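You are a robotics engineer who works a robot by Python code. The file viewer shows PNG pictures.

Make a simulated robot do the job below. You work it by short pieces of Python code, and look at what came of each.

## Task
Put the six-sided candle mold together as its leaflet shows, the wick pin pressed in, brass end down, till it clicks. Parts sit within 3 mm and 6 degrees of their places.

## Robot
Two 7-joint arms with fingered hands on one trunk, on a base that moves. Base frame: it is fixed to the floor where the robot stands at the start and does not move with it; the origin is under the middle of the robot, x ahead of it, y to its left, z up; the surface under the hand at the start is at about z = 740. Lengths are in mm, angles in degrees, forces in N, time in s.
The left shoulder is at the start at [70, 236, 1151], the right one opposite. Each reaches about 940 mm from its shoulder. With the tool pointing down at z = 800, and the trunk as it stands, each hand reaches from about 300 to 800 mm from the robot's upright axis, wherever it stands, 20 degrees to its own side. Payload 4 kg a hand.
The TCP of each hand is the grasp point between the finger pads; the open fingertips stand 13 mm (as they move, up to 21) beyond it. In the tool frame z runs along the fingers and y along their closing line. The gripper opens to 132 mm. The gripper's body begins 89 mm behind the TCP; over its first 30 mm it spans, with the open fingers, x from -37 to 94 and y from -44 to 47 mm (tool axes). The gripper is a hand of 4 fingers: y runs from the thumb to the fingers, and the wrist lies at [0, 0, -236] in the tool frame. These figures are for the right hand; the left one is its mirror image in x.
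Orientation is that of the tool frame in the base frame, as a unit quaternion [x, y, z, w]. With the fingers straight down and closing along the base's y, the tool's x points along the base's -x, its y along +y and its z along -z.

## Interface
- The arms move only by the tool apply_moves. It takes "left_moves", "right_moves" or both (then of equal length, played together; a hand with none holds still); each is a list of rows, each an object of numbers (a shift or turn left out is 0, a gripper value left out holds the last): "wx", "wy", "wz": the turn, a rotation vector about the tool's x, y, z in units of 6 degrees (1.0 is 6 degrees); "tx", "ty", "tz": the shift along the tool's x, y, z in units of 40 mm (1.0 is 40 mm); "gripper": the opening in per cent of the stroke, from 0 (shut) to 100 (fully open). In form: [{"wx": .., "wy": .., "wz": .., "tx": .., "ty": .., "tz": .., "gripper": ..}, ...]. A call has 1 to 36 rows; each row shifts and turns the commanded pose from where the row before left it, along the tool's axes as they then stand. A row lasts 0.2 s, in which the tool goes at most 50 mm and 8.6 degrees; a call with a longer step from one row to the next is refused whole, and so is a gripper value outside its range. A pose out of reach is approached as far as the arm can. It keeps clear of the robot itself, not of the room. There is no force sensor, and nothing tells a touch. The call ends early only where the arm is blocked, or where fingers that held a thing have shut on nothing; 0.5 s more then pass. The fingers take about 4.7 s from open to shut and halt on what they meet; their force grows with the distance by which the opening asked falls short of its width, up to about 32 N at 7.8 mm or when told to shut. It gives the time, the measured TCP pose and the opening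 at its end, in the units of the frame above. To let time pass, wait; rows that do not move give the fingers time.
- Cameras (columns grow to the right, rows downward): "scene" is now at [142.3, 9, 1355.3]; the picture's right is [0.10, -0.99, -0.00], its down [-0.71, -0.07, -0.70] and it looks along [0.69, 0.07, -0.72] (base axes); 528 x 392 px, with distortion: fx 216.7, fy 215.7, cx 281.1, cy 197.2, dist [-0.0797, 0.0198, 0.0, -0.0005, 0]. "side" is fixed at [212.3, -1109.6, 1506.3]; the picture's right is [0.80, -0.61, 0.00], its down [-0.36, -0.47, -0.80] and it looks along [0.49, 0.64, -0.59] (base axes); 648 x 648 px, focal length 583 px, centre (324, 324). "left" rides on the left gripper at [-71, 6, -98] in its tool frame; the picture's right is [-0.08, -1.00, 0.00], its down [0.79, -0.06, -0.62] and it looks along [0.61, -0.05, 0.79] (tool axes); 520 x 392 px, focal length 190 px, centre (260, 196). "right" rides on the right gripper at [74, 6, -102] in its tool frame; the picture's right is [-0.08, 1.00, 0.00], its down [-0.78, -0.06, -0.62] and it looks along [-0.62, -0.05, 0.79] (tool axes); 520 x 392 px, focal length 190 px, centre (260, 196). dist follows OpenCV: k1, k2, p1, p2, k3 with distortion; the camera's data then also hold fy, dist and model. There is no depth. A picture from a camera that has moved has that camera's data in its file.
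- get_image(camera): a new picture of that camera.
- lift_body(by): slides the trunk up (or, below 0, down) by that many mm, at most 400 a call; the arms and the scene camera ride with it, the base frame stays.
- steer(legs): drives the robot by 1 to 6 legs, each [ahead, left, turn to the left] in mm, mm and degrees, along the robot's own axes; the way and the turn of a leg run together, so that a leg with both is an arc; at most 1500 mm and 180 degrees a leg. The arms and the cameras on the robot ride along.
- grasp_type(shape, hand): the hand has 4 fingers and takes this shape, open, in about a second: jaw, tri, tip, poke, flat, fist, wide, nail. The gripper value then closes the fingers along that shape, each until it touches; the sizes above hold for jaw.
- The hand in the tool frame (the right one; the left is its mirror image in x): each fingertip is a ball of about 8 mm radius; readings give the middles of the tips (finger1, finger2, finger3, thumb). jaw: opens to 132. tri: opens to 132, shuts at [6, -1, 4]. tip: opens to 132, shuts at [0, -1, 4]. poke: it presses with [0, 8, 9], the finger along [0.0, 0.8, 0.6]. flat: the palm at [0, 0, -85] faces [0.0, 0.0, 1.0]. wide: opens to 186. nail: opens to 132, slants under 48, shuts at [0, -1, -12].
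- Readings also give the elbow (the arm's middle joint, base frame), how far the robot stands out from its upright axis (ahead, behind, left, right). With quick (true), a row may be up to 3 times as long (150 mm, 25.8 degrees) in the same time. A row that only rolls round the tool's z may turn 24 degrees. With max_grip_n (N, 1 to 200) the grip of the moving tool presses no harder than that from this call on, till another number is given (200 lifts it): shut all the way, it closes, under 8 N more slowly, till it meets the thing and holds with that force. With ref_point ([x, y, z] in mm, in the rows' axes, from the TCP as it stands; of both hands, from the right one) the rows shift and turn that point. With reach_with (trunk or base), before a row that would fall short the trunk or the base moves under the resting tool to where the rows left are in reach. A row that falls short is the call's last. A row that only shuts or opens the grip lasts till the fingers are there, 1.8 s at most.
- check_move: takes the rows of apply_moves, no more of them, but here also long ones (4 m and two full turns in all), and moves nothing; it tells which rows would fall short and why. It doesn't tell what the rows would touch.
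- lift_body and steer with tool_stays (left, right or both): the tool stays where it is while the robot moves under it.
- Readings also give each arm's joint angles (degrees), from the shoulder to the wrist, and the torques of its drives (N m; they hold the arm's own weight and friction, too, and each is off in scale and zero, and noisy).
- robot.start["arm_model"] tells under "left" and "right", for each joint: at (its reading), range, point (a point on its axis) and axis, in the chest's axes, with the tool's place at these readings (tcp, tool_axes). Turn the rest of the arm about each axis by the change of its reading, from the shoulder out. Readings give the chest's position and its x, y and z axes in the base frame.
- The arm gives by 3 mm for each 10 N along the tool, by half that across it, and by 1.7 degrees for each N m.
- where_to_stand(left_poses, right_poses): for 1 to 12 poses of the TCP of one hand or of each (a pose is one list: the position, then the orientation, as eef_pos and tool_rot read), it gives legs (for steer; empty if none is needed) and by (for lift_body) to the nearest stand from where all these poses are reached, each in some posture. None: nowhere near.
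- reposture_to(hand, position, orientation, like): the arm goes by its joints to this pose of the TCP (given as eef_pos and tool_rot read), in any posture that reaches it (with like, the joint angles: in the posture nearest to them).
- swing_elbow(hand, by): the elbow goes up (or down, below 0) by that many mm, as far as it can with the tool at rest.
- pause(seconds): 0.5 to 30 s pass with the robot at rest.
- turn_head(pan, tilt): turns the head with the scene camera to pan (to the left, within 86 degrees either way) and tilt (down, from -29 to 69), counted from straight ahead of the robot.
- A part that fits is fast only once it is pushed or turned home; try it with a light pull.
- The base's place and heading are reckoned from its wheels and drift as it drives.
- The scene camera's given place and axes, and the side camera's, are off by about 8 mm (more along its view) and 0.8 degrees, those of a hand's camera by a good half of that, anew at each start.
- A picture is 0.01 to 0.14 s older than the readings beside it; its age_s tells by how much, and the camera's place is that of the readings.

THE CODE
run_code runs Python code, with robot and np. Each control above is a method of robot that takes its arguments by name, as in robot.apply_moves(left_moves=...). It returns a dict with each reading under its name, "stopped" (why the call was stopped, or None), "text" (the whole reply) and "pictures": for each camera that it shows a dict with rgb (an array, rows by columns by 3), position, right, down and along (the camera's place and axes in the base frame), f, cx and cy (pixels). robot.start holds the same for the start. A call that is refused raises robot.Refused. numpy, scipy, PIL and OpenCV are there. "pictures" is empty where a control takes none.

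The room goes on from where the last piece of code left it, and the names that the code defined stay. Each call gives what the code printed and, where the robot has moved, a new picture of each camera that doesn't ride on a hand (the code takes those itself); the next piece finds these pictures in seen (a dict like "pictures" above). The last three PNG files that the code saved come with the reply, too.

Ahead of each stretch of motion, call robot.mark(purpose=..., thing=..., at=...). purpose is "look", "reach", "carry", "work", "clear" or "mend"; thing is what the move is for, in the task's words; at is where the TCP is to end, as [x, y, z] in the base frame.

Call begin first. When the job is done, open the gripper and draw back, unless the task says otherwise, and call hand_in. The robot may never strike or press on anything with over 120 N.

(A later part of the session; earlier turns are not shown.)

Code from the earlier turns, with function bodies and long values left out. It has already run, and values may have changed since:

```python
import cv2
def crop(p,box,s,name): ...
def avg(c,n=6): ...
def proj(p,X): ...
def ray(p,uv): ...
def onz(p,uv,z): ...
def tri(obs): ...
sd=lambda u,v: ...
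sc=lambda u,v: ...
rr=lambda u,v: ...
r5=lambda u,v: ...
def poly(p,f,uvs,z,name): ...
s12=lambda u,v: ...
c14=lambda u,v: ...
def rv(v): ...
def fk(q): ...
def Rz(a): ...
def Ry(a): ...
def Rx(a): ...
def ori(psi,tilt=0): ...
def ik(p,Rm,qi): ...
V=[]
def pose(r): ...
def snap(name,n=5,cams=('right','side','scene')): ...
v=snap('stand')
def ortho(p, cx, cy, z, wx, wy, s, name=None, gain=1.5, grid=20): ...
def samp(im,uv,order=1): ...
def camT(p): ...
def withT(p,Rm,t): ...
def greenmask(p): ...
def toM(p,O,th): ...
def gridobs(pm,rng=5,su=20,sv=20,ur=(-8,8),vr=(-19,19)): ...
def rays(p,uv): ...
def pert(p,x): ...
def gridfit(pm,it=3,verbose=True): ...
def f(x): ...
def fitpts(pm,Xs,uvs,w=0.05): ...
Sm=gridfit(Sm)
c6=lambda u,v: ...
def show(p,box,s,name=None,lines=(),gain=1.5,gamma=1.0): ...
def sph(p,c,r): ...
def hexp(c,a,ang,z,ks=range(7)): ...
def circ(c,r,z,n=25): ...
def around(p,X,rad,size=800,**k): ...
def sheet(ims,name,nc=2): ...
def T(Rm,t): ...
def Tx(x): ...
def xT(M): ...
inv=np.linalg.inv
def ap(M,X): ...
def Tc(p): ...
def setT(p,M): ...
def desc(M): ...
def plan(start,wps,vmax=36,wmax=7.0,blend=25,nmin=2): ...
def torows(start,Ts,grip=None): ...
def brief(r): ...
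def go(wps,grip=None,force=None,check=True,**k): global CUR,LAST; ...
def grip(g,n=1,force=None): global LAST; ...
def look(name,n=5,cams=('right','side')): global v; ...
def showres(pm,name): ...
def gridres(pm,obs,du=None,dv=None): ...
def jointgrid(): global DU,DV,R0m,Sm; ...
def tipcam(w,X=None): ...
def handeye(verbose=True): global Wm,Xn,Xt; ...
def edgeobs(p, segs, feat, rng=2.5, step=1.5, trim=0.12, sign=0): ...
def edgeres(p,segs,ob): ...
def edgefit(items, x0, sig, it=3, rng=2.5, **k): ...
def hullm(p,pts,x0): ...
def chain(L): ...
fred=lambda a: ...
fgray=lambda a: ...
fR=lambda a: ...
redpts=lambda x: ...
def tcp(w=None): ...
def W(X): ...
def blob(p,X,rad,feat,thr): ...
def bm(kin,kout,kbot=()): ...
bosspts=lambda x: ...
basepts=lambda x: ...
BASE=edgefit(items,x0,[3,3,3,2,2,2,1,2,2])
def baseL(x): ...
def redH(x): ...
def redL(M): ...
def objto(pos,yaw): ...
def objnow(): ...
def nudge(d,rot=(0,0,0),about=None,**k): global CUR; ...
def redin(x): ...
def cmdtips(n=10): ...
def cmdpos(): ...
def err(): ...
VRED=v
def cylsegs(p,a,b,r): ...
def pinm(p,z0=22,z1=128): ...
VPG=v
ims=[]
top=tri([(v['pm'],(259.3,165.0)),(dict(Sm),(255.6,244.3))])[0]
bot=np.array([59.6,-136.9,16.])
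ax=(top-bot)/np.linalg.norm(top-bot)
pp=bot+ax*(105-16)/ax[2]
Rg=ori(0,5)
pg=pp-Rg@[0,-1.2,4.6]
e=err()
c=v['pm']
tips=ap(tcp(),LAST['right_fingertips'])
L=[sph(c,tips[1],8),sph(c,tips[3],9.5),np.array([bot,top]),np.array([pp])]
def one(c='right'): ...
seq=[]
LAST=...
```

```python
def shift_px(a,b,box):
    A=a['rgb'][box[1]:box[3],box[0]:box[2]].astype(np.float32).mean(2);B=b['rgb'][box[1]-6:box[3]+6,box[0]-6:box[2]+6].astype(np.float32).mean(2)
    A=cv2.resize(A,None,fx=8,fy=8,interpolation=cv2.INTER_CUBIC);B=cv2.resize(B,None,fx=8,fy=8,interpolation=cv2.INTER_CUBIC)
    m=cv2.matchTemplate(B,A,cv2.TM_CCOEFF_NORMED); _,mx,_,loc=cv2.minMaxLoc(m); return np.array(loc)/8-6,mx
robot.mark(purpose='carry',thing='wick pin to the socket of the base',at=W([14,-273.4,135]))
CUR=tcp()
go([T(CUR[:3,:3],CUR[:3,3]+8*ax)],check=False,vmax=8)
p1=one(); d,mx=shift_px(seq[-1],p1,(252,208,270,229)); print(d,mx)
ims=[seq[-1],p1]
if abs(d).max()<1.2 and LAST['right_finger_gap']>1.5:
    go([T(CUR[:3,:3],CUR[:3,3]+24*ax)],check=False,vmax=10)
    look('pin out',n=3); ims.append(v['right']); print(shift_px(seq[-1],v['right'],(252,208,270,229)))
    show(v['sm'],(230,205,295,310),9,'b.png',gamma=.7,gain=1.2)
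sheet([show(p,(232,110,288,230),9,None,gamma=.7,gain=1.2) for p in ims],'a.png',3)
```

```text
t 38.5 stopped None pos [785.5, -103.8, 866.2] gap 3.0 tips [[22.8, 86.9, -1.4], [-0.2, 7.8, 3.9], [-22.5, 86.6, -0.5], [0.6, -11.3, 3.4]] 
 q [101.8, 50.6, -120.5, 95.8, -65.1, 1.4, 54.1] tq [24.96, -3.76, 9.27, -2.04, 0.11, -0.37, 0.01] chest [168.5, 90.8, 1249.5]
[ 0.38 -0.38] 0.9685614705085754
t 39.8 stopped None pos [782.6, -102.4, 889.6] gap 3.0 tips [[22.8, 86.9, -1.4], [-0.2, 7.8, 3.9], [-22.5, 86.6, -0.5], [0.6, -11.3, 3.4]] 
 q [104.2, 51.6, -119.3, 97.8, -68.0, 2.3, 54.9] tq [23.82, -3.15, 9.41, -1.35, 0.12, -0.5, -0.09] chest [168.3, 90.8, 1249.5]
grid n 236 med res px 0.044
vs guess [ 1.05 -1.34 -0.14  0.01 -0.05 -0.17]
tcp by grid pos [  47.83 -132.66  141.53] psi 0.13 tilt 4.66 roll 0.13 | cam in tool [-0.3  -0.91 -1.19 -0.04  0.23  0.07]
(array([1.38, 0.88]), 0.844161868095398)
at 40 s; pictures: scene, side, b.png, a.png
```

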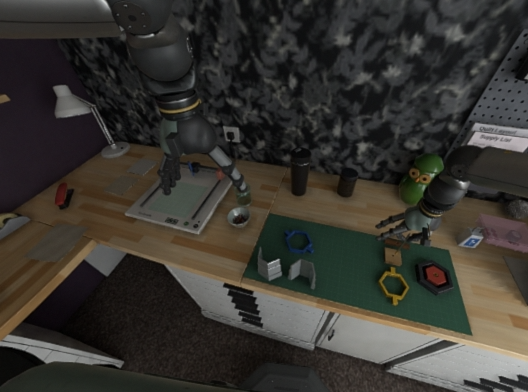

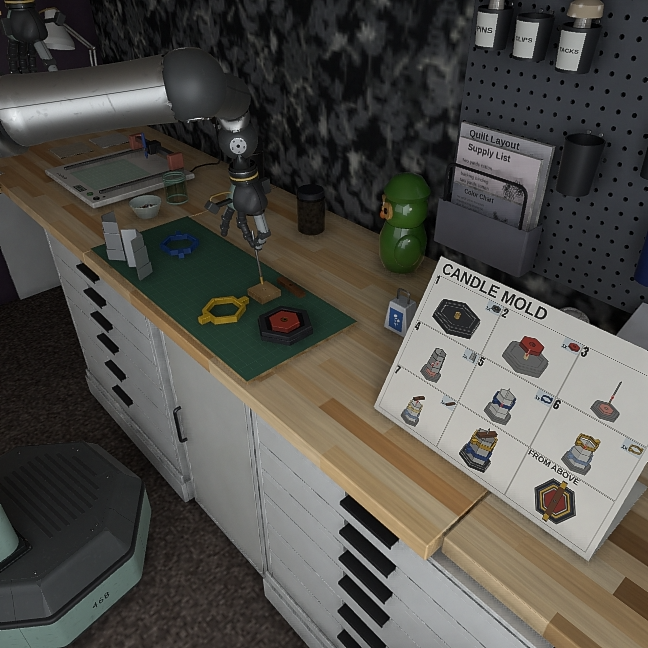

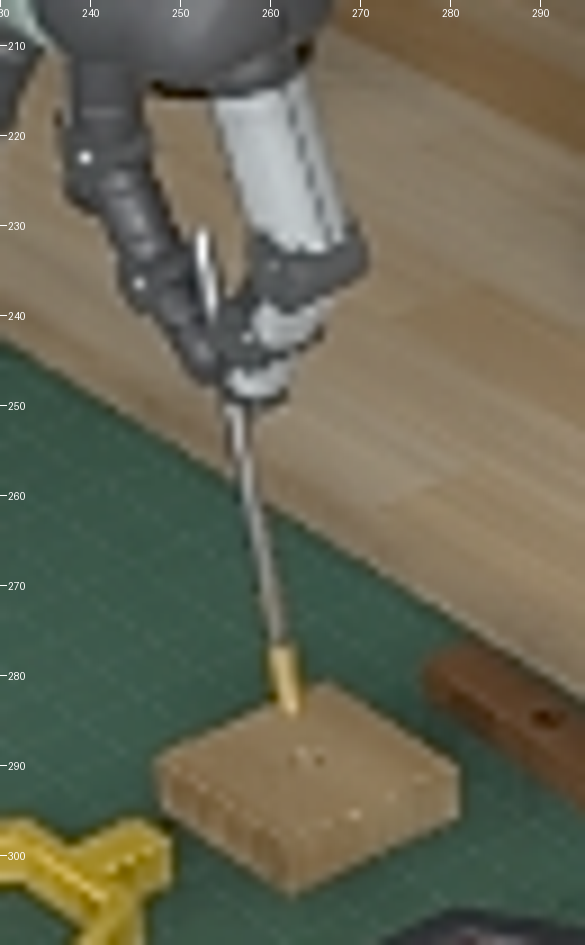

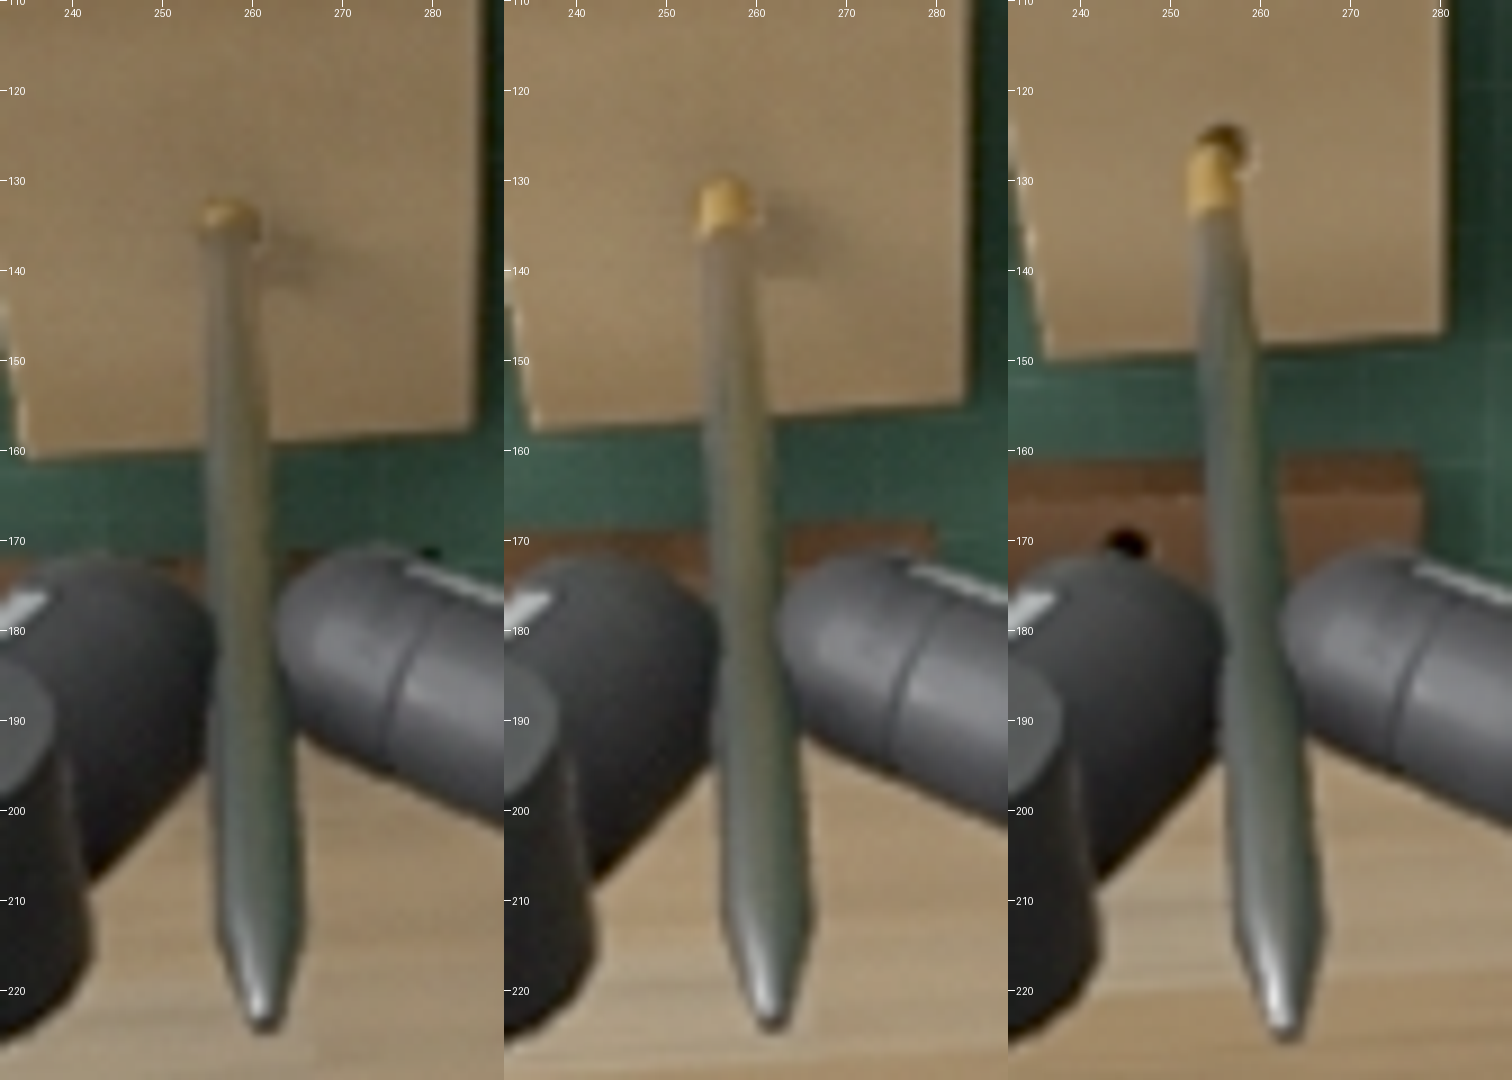

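```python
sheet([show(v['pm'],(245,118,265,138),20,None,gamma=.8,gain=1.3),show(v['pm'],(252,210,272,230),20,None,gamma=.8,gain=1.3),show(v['sm'],(252,270,272,290),20,None,gamma=.8,gain=1.3),show(v['sm'],(243,225,263,245),20,None,gamma=.8,gain=1.3)],'a.png',4)
a=tri([(v['pm'],(254.4,127.6)),(Sm,(262.4,283.7))]); b=tri([(v['pm'],(262.8,224.0)),(Sm,(252.7,230.8))]); print(a,b,np.linalg.norm(a[0]-b[0]))
print(ap(inv(tcp()),[a[0],b[0]]))
```

```text
(array([  54.12, -138.96,   34.68]), [array([-0.3,  1.3]), array([-0.5,  0.3])]) (array([  46.44, -131.85,  171.61]), [array([0. , 0.2]), array([-0.,  0.])]) 137.3315429419183
[[  2.42  -6.57 106.99]
 [ -1.06   0.88 -30.1 ]]
at 40 s; pictures: a.png
```

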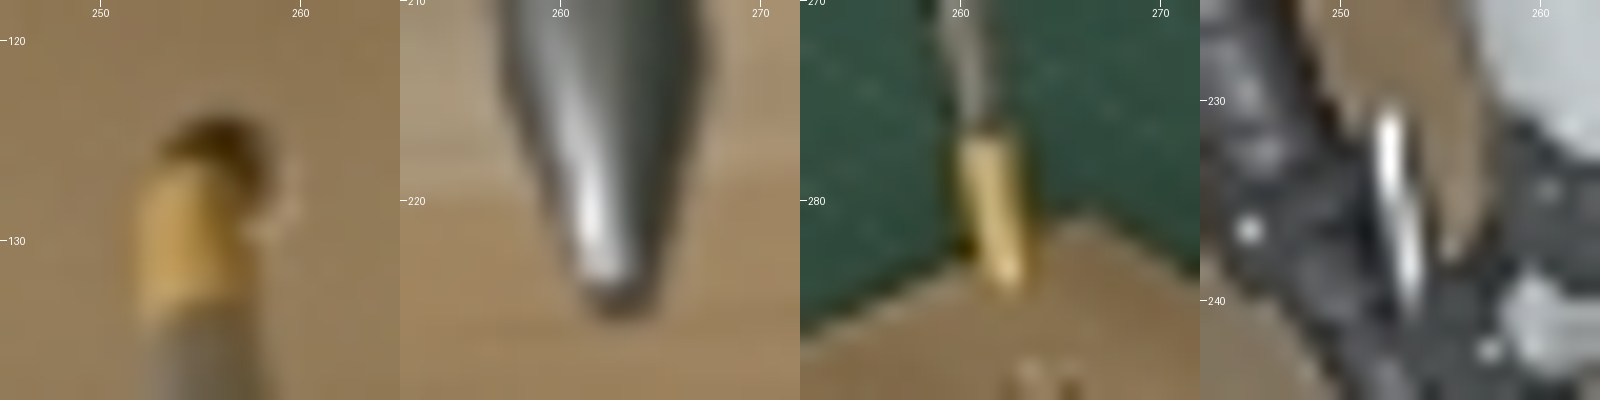

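```python
def align(a,b):
    a=a/np.linalg.norm(a);b=np.array(b,float)/np.linalg.norm(b);c=np.cross(a,b);s=np.linalg.norm(c); return rv(c/max(s,1e-12)*np.arctan2(s,a@b))
pb=np.array([1.6,-6.8,108.]);pt=np.array([-1.06,0.88,-30.1])
e=err(); CUR=tcp()
Rg=align(CUR[:3,:3]@(pt-pb),[0,0,1])@CUR[:3,:3]
pg=np.array([13.9,-273.4,34])-Rg@pb+0.5*e
go([T(CUR[:3,:3],CUR[:3,3]+[0,-5,12]),T(Rg,pg+[0,3,12]),T(Rg,pg)],vmax=30,blend=10,check=False)
look('pin over socket',n=4)
def pinL(): return [ap(tcp(),[pb,pt])]
def pinshow():
    sheet([show(v['pm'],(240,110,280,150),16,None,gamma=.8,gain=1.3),show(v['pm'],(240,110,280,150),16,None,pinL()+baseL(BASE)[3:],gamma=.8,gain=1.3),show(v['sm'],(265,295,305,335),16,None,pinL()+baseL(BASE)[3:],gamma=.8,gain=1.3),show(v['pm'],(230,165,294,229),10,None,pinL(),gamma=.8,gain=1.3)],'a.png',2)
pinshow(); print(pinL())
```

```text
actual-cmd [-1.15  0.39  0.1 ]
t 41.7 stopped None pos [758.9, -246.0, 891.6] gap 3.0 tips [[22.8, 86.9, -1.4], [-0.2, 7.8, 3.9], [-22.5, 86.6, -0.5], [0.6, -11.3, 3.4]] 
 q [109.9, 69.2, -124.7, 94.6, -70.7, 7.2, 34.2] tq [18.37, -6.5, 9.96, -1.66, 0.05, -0.3, -0.21] chest [168.4, 90.3, 1250.0]
grid n 141 med res px 0.051
vs guess [-0.08  0.33 -0.63 -0.04  0.02  0.12]
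tcp by grid pos [  13.13 -274.01  143.31] psi -0.04 tilt 1.25 roll 2.80 | cam in tool [-0.22 -0.85 -0.1   0.05  0.12 -0.  ]
[array([[  13.88, -275.53,   35.1 ],
       [  13.53, -274.6 ,  173.43]])]
at 42 s; pictures: scene, side, a.png
```

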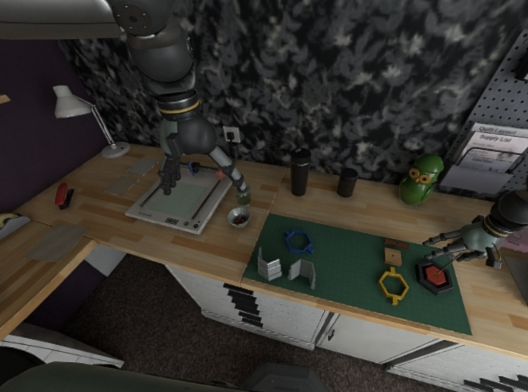

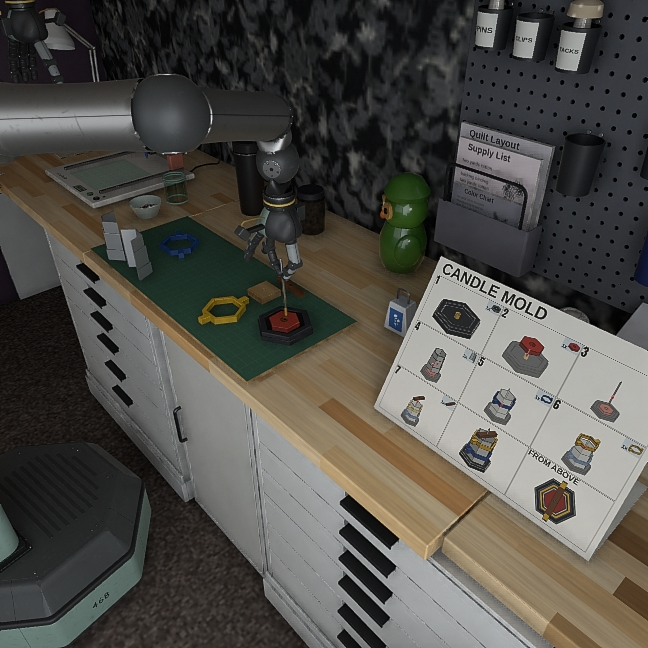

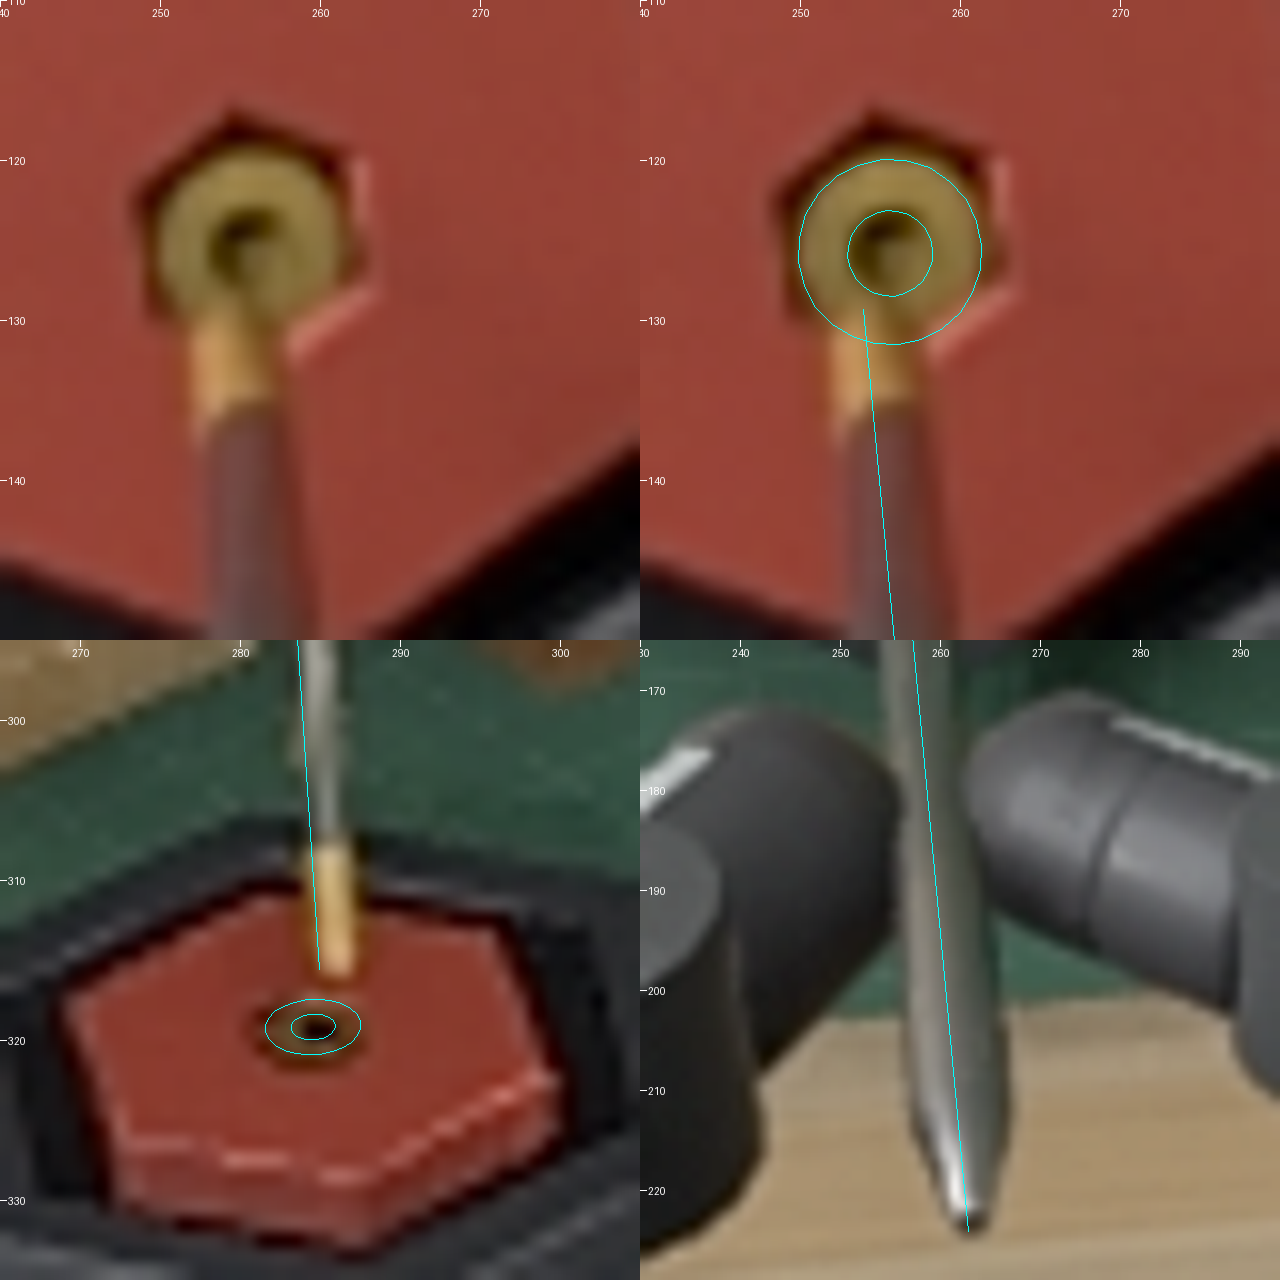

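```python
def brassrow(p,u0,r0,r1):
    rows=np.arange(r0,r1,0.1); F=p['rgb'].astype(float); F=F[...,0]*.5+F[...,1]*.5
    pr=np.mean([samp(F,np.c_[np.full(len(rows),u0+d),rows]) for d in (-.7,0,.7)],0); g=pr[:-12]-pr[12:]; k=np.argmax(g); w=np.clip(g-.5*g[k],0,None)*(abs(np.arange(len(g))-k)<15)
    return (w*rows[6:-6]).sum()/w.sum()
w=[w for w in V if w['name']=='at pin 2'][0]
r_=brassrow(w['pm'],258.5,130,138); d=ray(w['pm'],(258.5,r_)); X=w['pm']['position']+d*((60.2-2.8-w['pm']['position'][0])/d[0]); print(r_,X)
d=ray(w['pm'],(257.7,218.6)); print('top',w['pm']['position']+d*((60.2-w['pm']['position'][0])/d[0]))
def sidecol(p,row,u0,h=3.2):
    us=np.arange(u0-h,u0+h,0.1); F=p['rgb'].astype(float)[...,1]; pr=np.mean([samp(F,np.c_[us,np.full(len(us),row+d)]) for d in (-1,0,1)],0)
    g=pr[8:]-pr[:-8]; uu=us[4:-4]; a=np.clip(g-.4*g.max(),0,None); b=np.clip(-g+.4*g.min(),0,None); return ((a*uu).sum()/a.sum()+(b*uu).sum()/b.sum())/2
r_=brassrow(v['pm'],254.9,132,140); u_=sidecol(v['pm'],133.5,254.8,5); us=sidecol(v['sm'],312.5,285.7); print(r_,u_,us,sidecol(v['sm'],309.5,285.7))
print(tri([(v['pm'],(262.7,223.0)),(Sm,(sidecol(v['sm'],262,281.5,2),259.5))]))
for z in (53,55,57): print(onz(v['pm'],(u_,r_),z)+[2.8,0,0])
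d=ray(Sm,(us,312.5)); print(Sm['position']+d*((-275.3-Sm['position'][1])/d[1]))
d=ray(Sm,(285.4,307.7)); print(Sm['position']+d*((-275.3-Sm['position'][1])/d[1]))
d=ray(Sm,(284.75,319.2)); print(Sm['position']+d*((-273.4-Sm['position'][1])/d[1]))
print(onz(VRED['pm'],(260.1,167.5),24.5),onz(v['pm'],(255.5,125.6),24.5)); err()
```

```text
132.9286366229321 [  57.4  -134.95   20.56]
top [  60.2  -134.92  139.64]
135.21158585221252 253.91468074057087 285.9621298051384 285.6330613415681
(array([  12.57, -274.6 ,  173.23]), [array([-0. , -0.4]), array([ 0. , -0.1])])
[  16.12 -276.03   53.  ]
[  15.34 -276.01   55.  ]
[  14.56 -275.99   57.  ]
[  17.22 -275.3    41.58]
[  16.45 -275.3    54.4 ]
[  14.36 -273.4    24.31]
[  13.61 -273.51   24.5 ] [  13.61 -273.52   24.5 ]
actual-cmd [-0.81 -1.15  0.31]
at 42 s; pictures: scene, side
```

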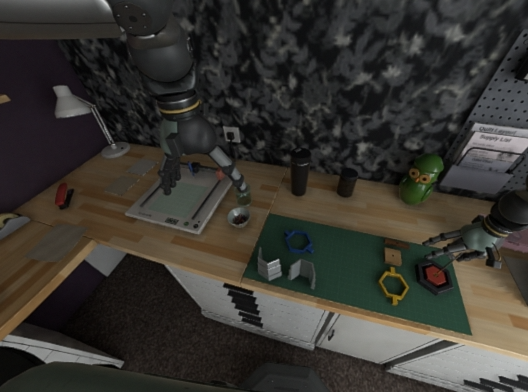

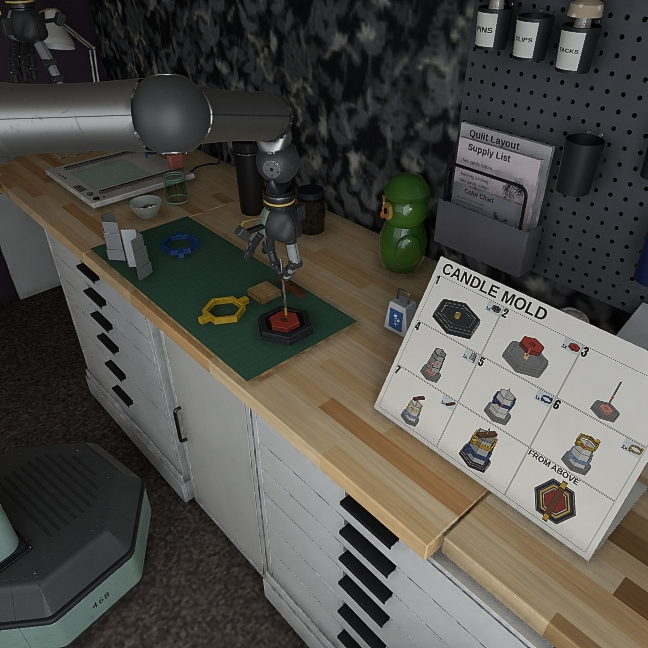

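```python
SOCK=np.array([13.65,-273.5]); BASE[:2]=[13.75,-273.45]
pb=ap(inv(tcp()),[16.3,-275.35,34.5]); pt=ap(inv(tcp()),[12.6,-274.6,173.2])
nudge([-3.1,1.2,-7],vmax=4)
look('pin close',n=4)
def pinmeas():
    b,t=pinL()[0]; axp=(t-b)/np.linalg.norm(t-b); m=t-119.1*axp; uv=proj(v['pm'],m-[2.8,0,0])[0]
    r_=brassrow(v['pm'],uv[0],uv[1]-3,uv[1]+4); X=onz(v['pm'],(uv[0],r_),m[2])+[2.8,0,0]
    q=b+10*axp; uv2=proj(Sm,q)[0]; us=sidecol(v['sm'],uv2[1],uv2[0]); d=ray(Sm,(us,uv2[1])); Y=Sm['position']+d*((q[1]-Sm['position'][1])/d[1])
    print('model tip',b,'top',t,'hand cam du',(X-m)[0].round(2),'side du',(Y[0]-.7-q[0]).round(2))
pinmeas(); err(); pinshow()
```

```text
t 42.6 stopped None pos [756.8, -244.7, 884.5] gap 3.0 tips [[22.8, 86.9, -1.4], [-0.2, 7.8, 3.9], [-22.5, 86.6, -0.5], [0.6, -11.3, 3.4]] 
 q [109.0, 69.2, -124.7, 95.1, -69.8, 6.6, 34.7] tq [18.36, -5.89, 8.74, -1.3, 0.12, -0.39, -0.18] chest [168.2, 89.3, 1249.6]
grid n 139 med res px 0.06
vs guess [ 0.73  0.27 -0.58 -0.13 -0.03 -0.11]
tcp by grid pos [  10.1  -272.16  136.35] psi -0.07 tilt 1.24 roll 2.77 | cam in tool [ 0.94 -1.11  0.53 -0.02  0.24  0.11]
model tip [  13.26 -273.56   27.54] top [   9.57 -272.74  166.24] hand cam du -0.5 side du -1.04
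actual-cmd [-0.79 -0.47  0.42]
at 43 s; pictures: scene, side, a.png
```

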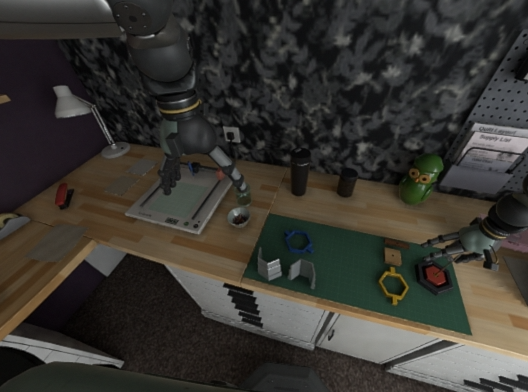

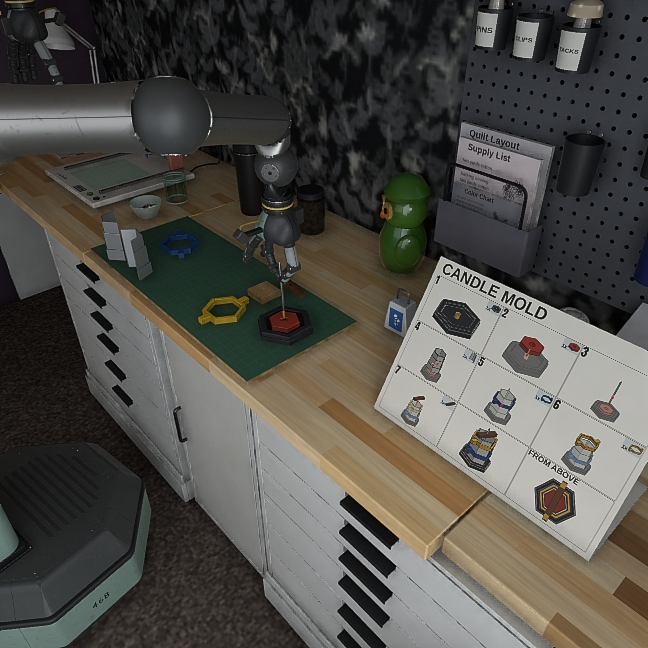

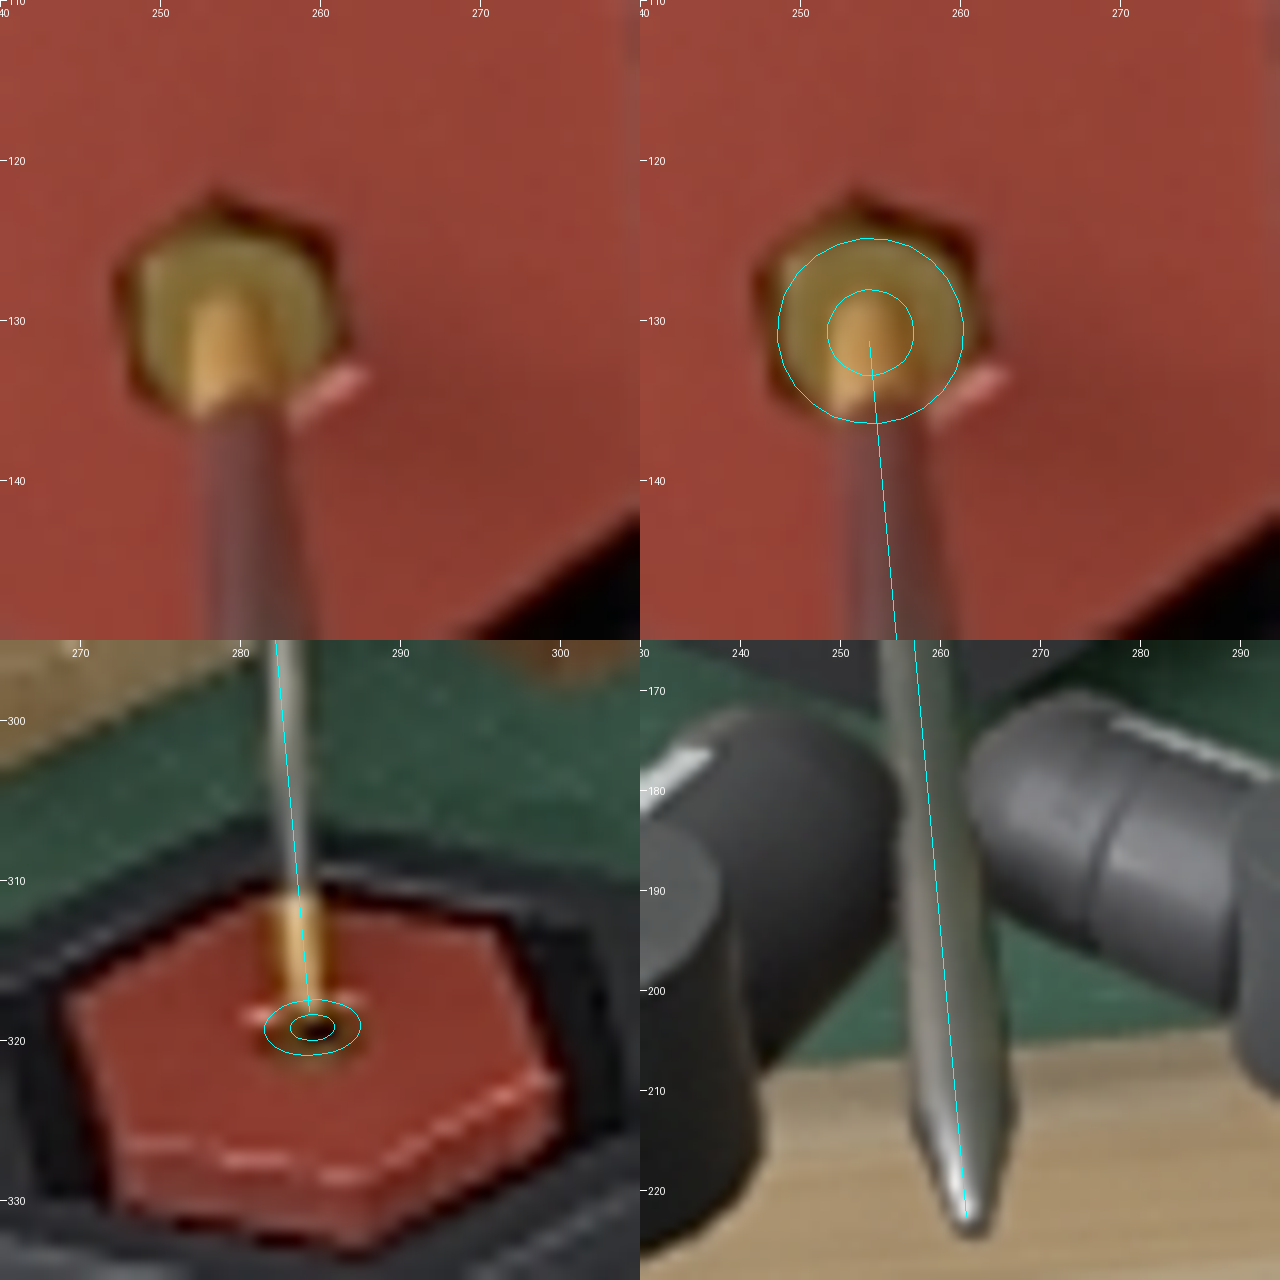

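```python
def path(ds,**k):
    global CUR
    CUR=tcp(); k.setdefault('check',False); k.setdefault('blend',0); return go([T(CUR[:3,:3],CUR[:3,3]+d) for d in ds],**k)
prev=v
path([[0.85,0,-1.5],[1.0,0,-7]],vmax=2.5)
look('pin entering',n=4); pinmeas(); err(); pinshow(); print(shift_px(prev['right'],v['right'],(252,208,270,229)))
```

```text
t 43.9 stopped None pos [756.6, -244.0, 877.1] gap 3.0 tips [[22.8, 86.9, -1.4], [-0.2, 7.8, 3.9], [-22.5, 86.6, -0.5], [0.6, -11.3, 3.4]] 
 q [107.9, 68.9, -124.8, 94.6, -68.8, 6.4, 34.7] tq [18.04, -7.07, 9.09, -1.58, 0.29, -0.33, -0.18] chest [168.3, 89.3, 1249.6]
grid n 128 med res px 0.057
vs guess [-0.02 -0.6   0.09  0.   -0.06 -0.01]
tcp by grid pos [  10.63 -271.67  128.65] psi -0.08 tilt 1.29 roll 2.79 | cam in tool [-0.14 -1.22  0.38 -0.1   0.19  0.08]
model tip [  13.87 -273.03   19.85] top [  10.08 -272.25  158.54] hand cam du -0.04 side du -0.32
actual-cmd [-1.24 -0.05 -0.45]
(array([ 0.12, -0.38]), 0.9495468735694885)
at 44 s; pictures: scene, side, a.png
```

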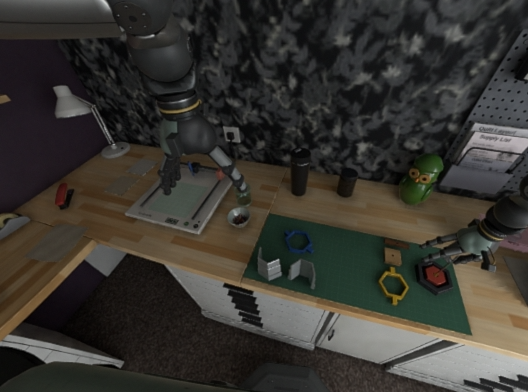

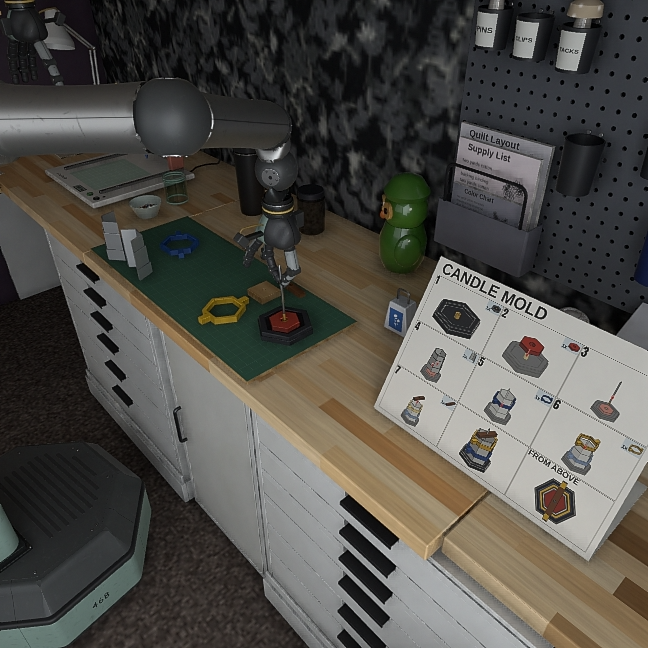

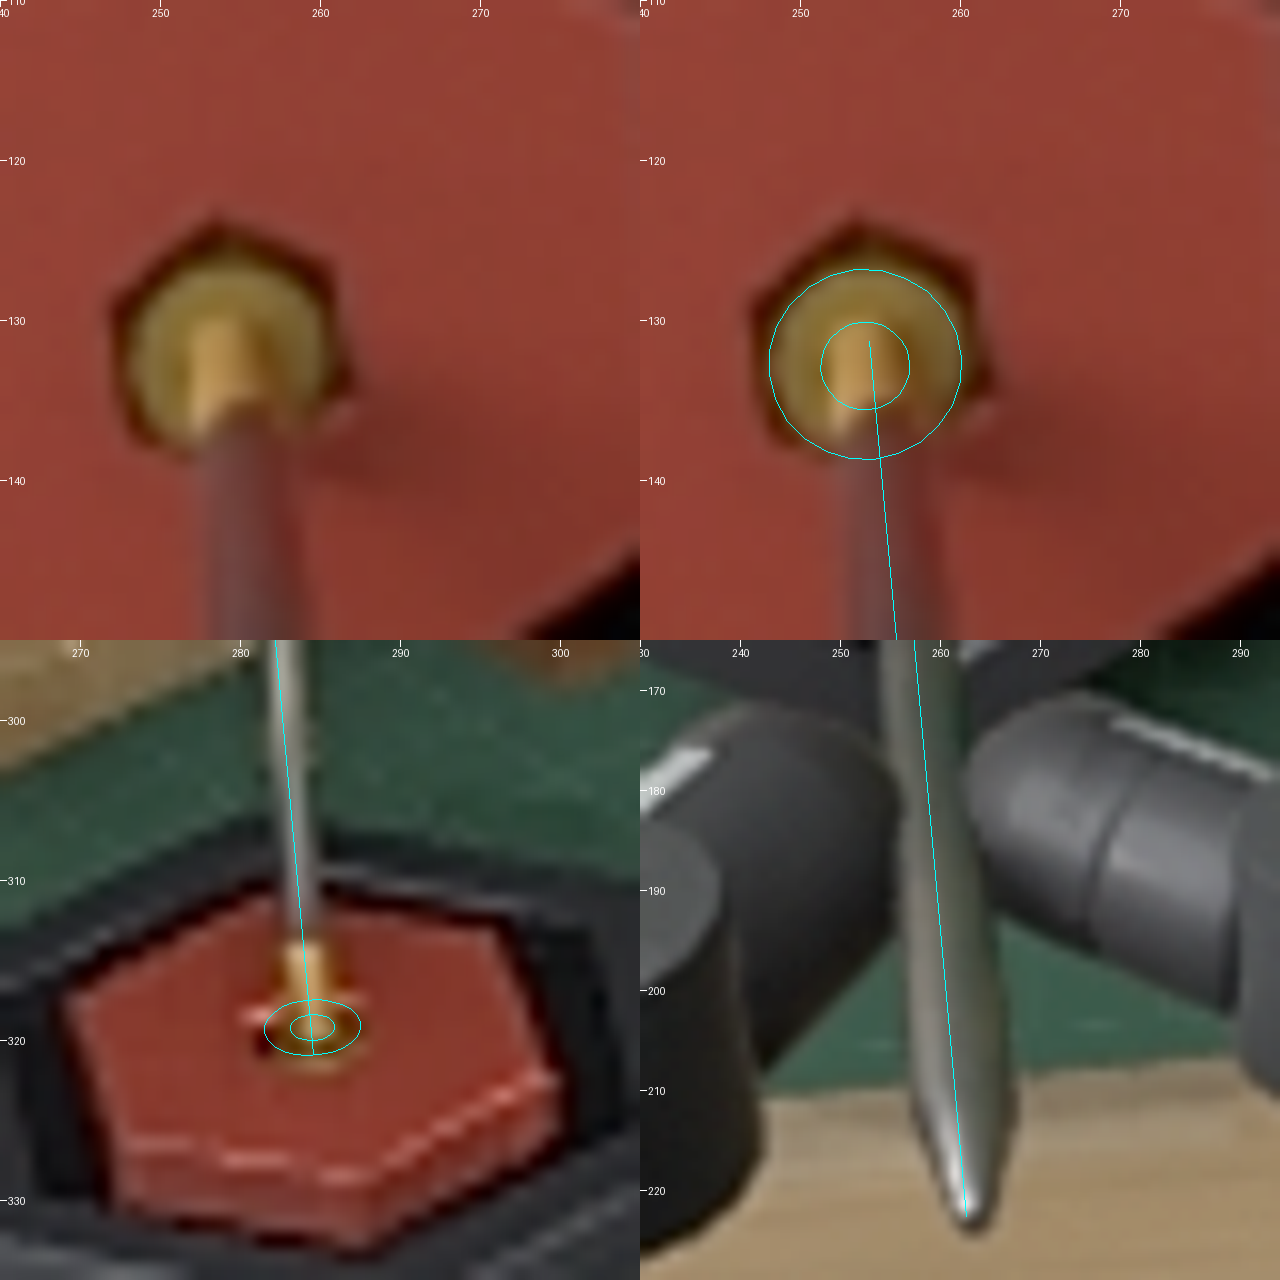

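```python
robot.mark(purpose='work',thing='wick pin, pressed into the socket',at=W([13,-273,118]))
prev=v
path([[2.3,-1.0,-2],[2.3,-1.0,-6]],vmax=2.5)
look('pin deeper',n=4); pinmeas(); err(); pinshow(); print(shift_px(prev['right'],v['right'],(252,208,270,229)))
```

```text
t 45.4 stopped None pos [759.0, -244.7, 871.5] gap 3.0 tips [[22.8, 86.9, -1.4], [-0.2, 7.8, 3.9], [-22.5, 86.6, -0.5], [0.6, -11.3, 3.4]] 
 q [107.0, 68.4, -124.8, 93.7, -67.8, 6.4, 34.3] tq [18.91, -5.66, 9.01, -2.09, 0.14, -0.35, -0.09] chest [168.3, 89.4, 1249.6]
grid n 120 med res px 0.063
vs guess [ 0.75 -0.02  0.09  0.08 -0.06  0.06]
tcp by grid pos [  13.43 -272.6   122.74] psi -0.08 tilt 1.29 roll 2.81 | cam in tool [-0.64 -1.9   0.53 -0.12  0.1  -0.01]
model tip [  16.69 -273.92   13.93] top [  12.87 -273.2   152.63] hand cam du -1.84 side du -2.72
actual-cmd [-0.81  0.08 -0.31]
(array([0.  , 1.25]), 0.9701260924339294)
at 45 s; pictures: scene, side, a.png
```

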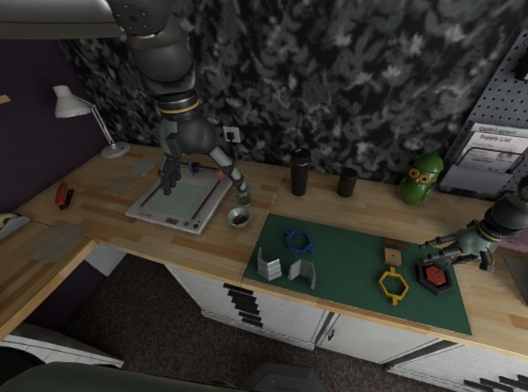

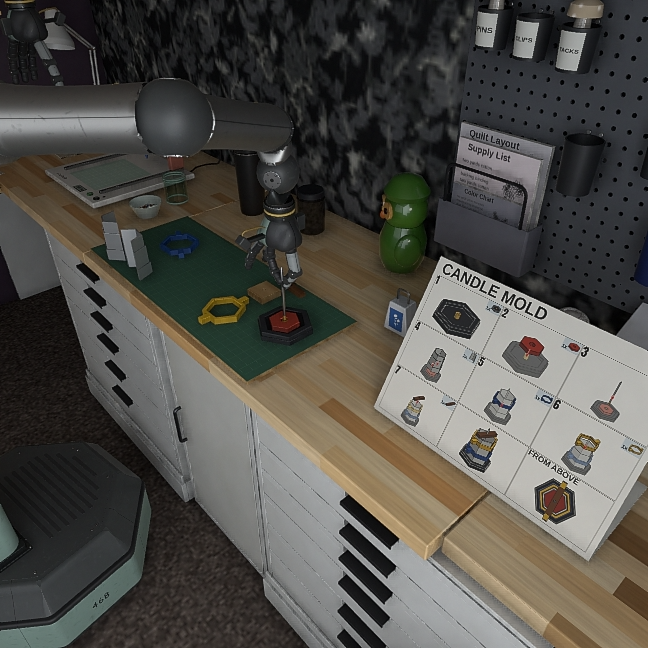

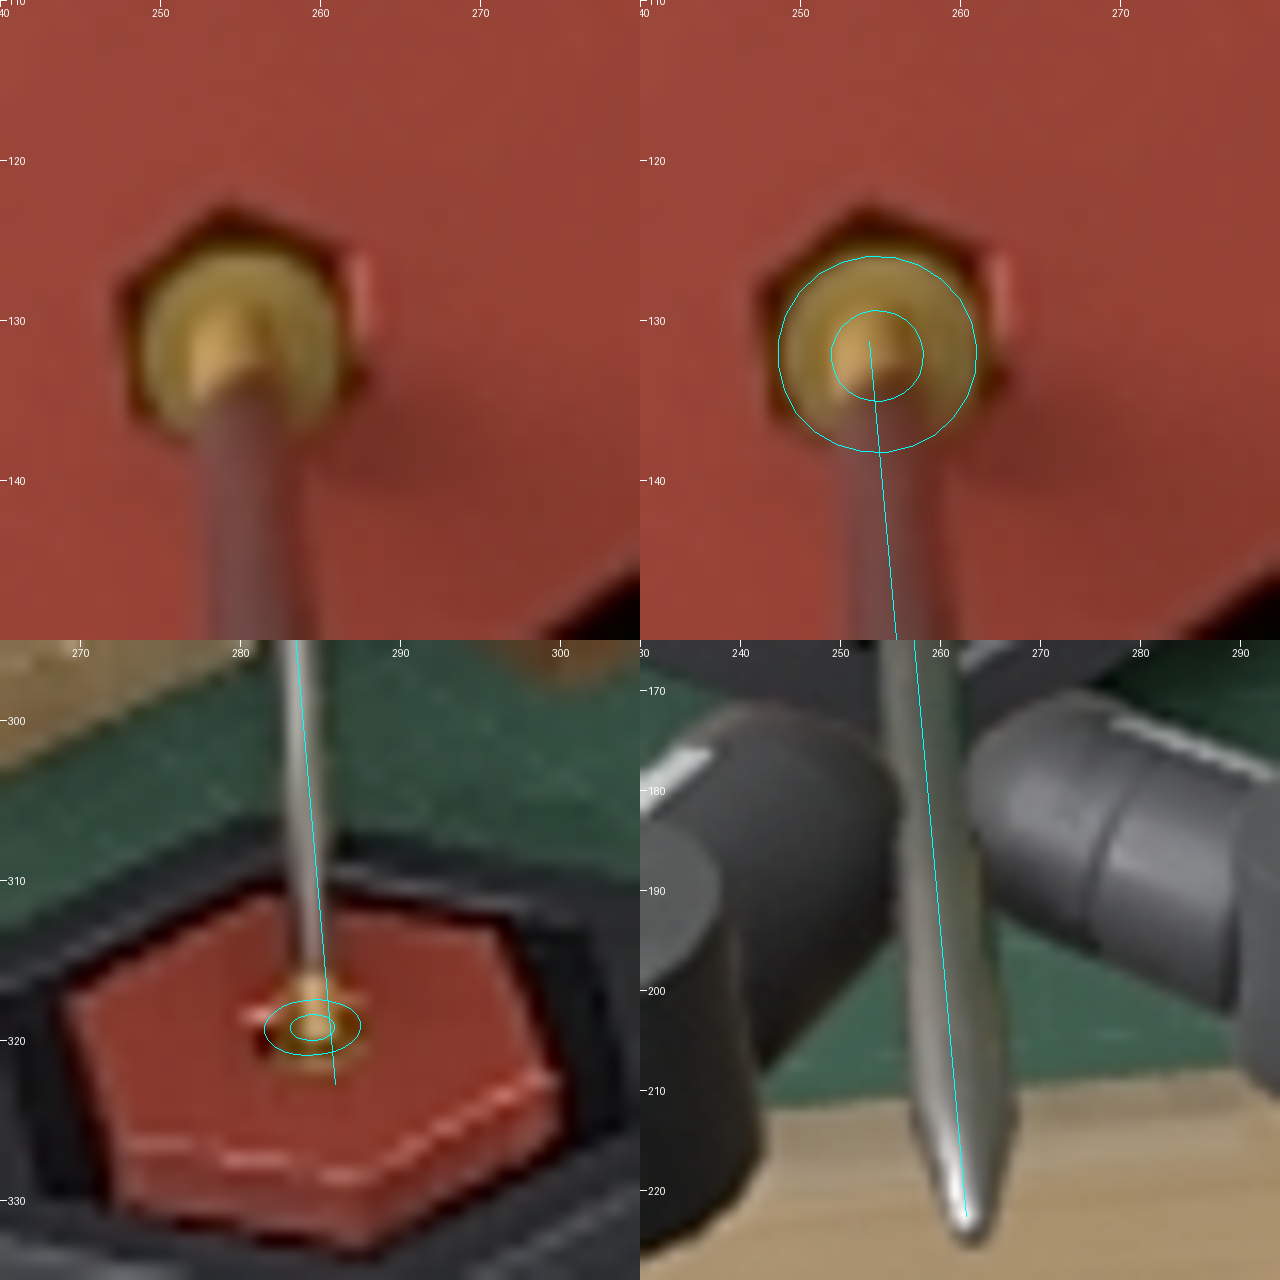

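```python
prev=v
path([[0,0,-4.5]],vmax=2.5)
look('pin deeper 2',n=4); pinmeas(); err(); pinshow(); print(shift_px(prev['right'],v['right'],(252,208,270,229)))
```

```text
t 46.4 stopped None pos [760.6, -244.0, 867.9] gap 2.9 tips [[22.8, 86.9, -1.4], [-0.2, 7.8, 3.9], [-22.5, 86.6, -0.5], [0.6, -11.3, 3.4]] 
 q [106.4, 68.2, -124.8, 93.3, -67.3, 6.4, 34.2] tq [17.02, -5.57, 6.96, -1.32, 0.1, -0.37, -0.08] chest [168.2, 89.5, 1249.6]
grid n 117 med res px 0.066
vs guess [-1.13 -0.49  0.05 -0.08  0.04  0.  ]
tcp by grid pos [  14.32 -272.91  119.46] psi -0.06 tilt 1.39 roll 2.83 | cam in tool [-0.17 -1.73 -0.08 -0.12  0.09  0.1 ]
model tip [  17.76 -274.18   10.65] top [  13.72 -273.52  149.34] hand cam du -2.08 side du -4.37
actual-cmd [-0.11 -0.29  0.78]
(array([0.5 , 2.12]), 0.9525259137153625)
at 46 s; pictures: scene, side, a.png
```

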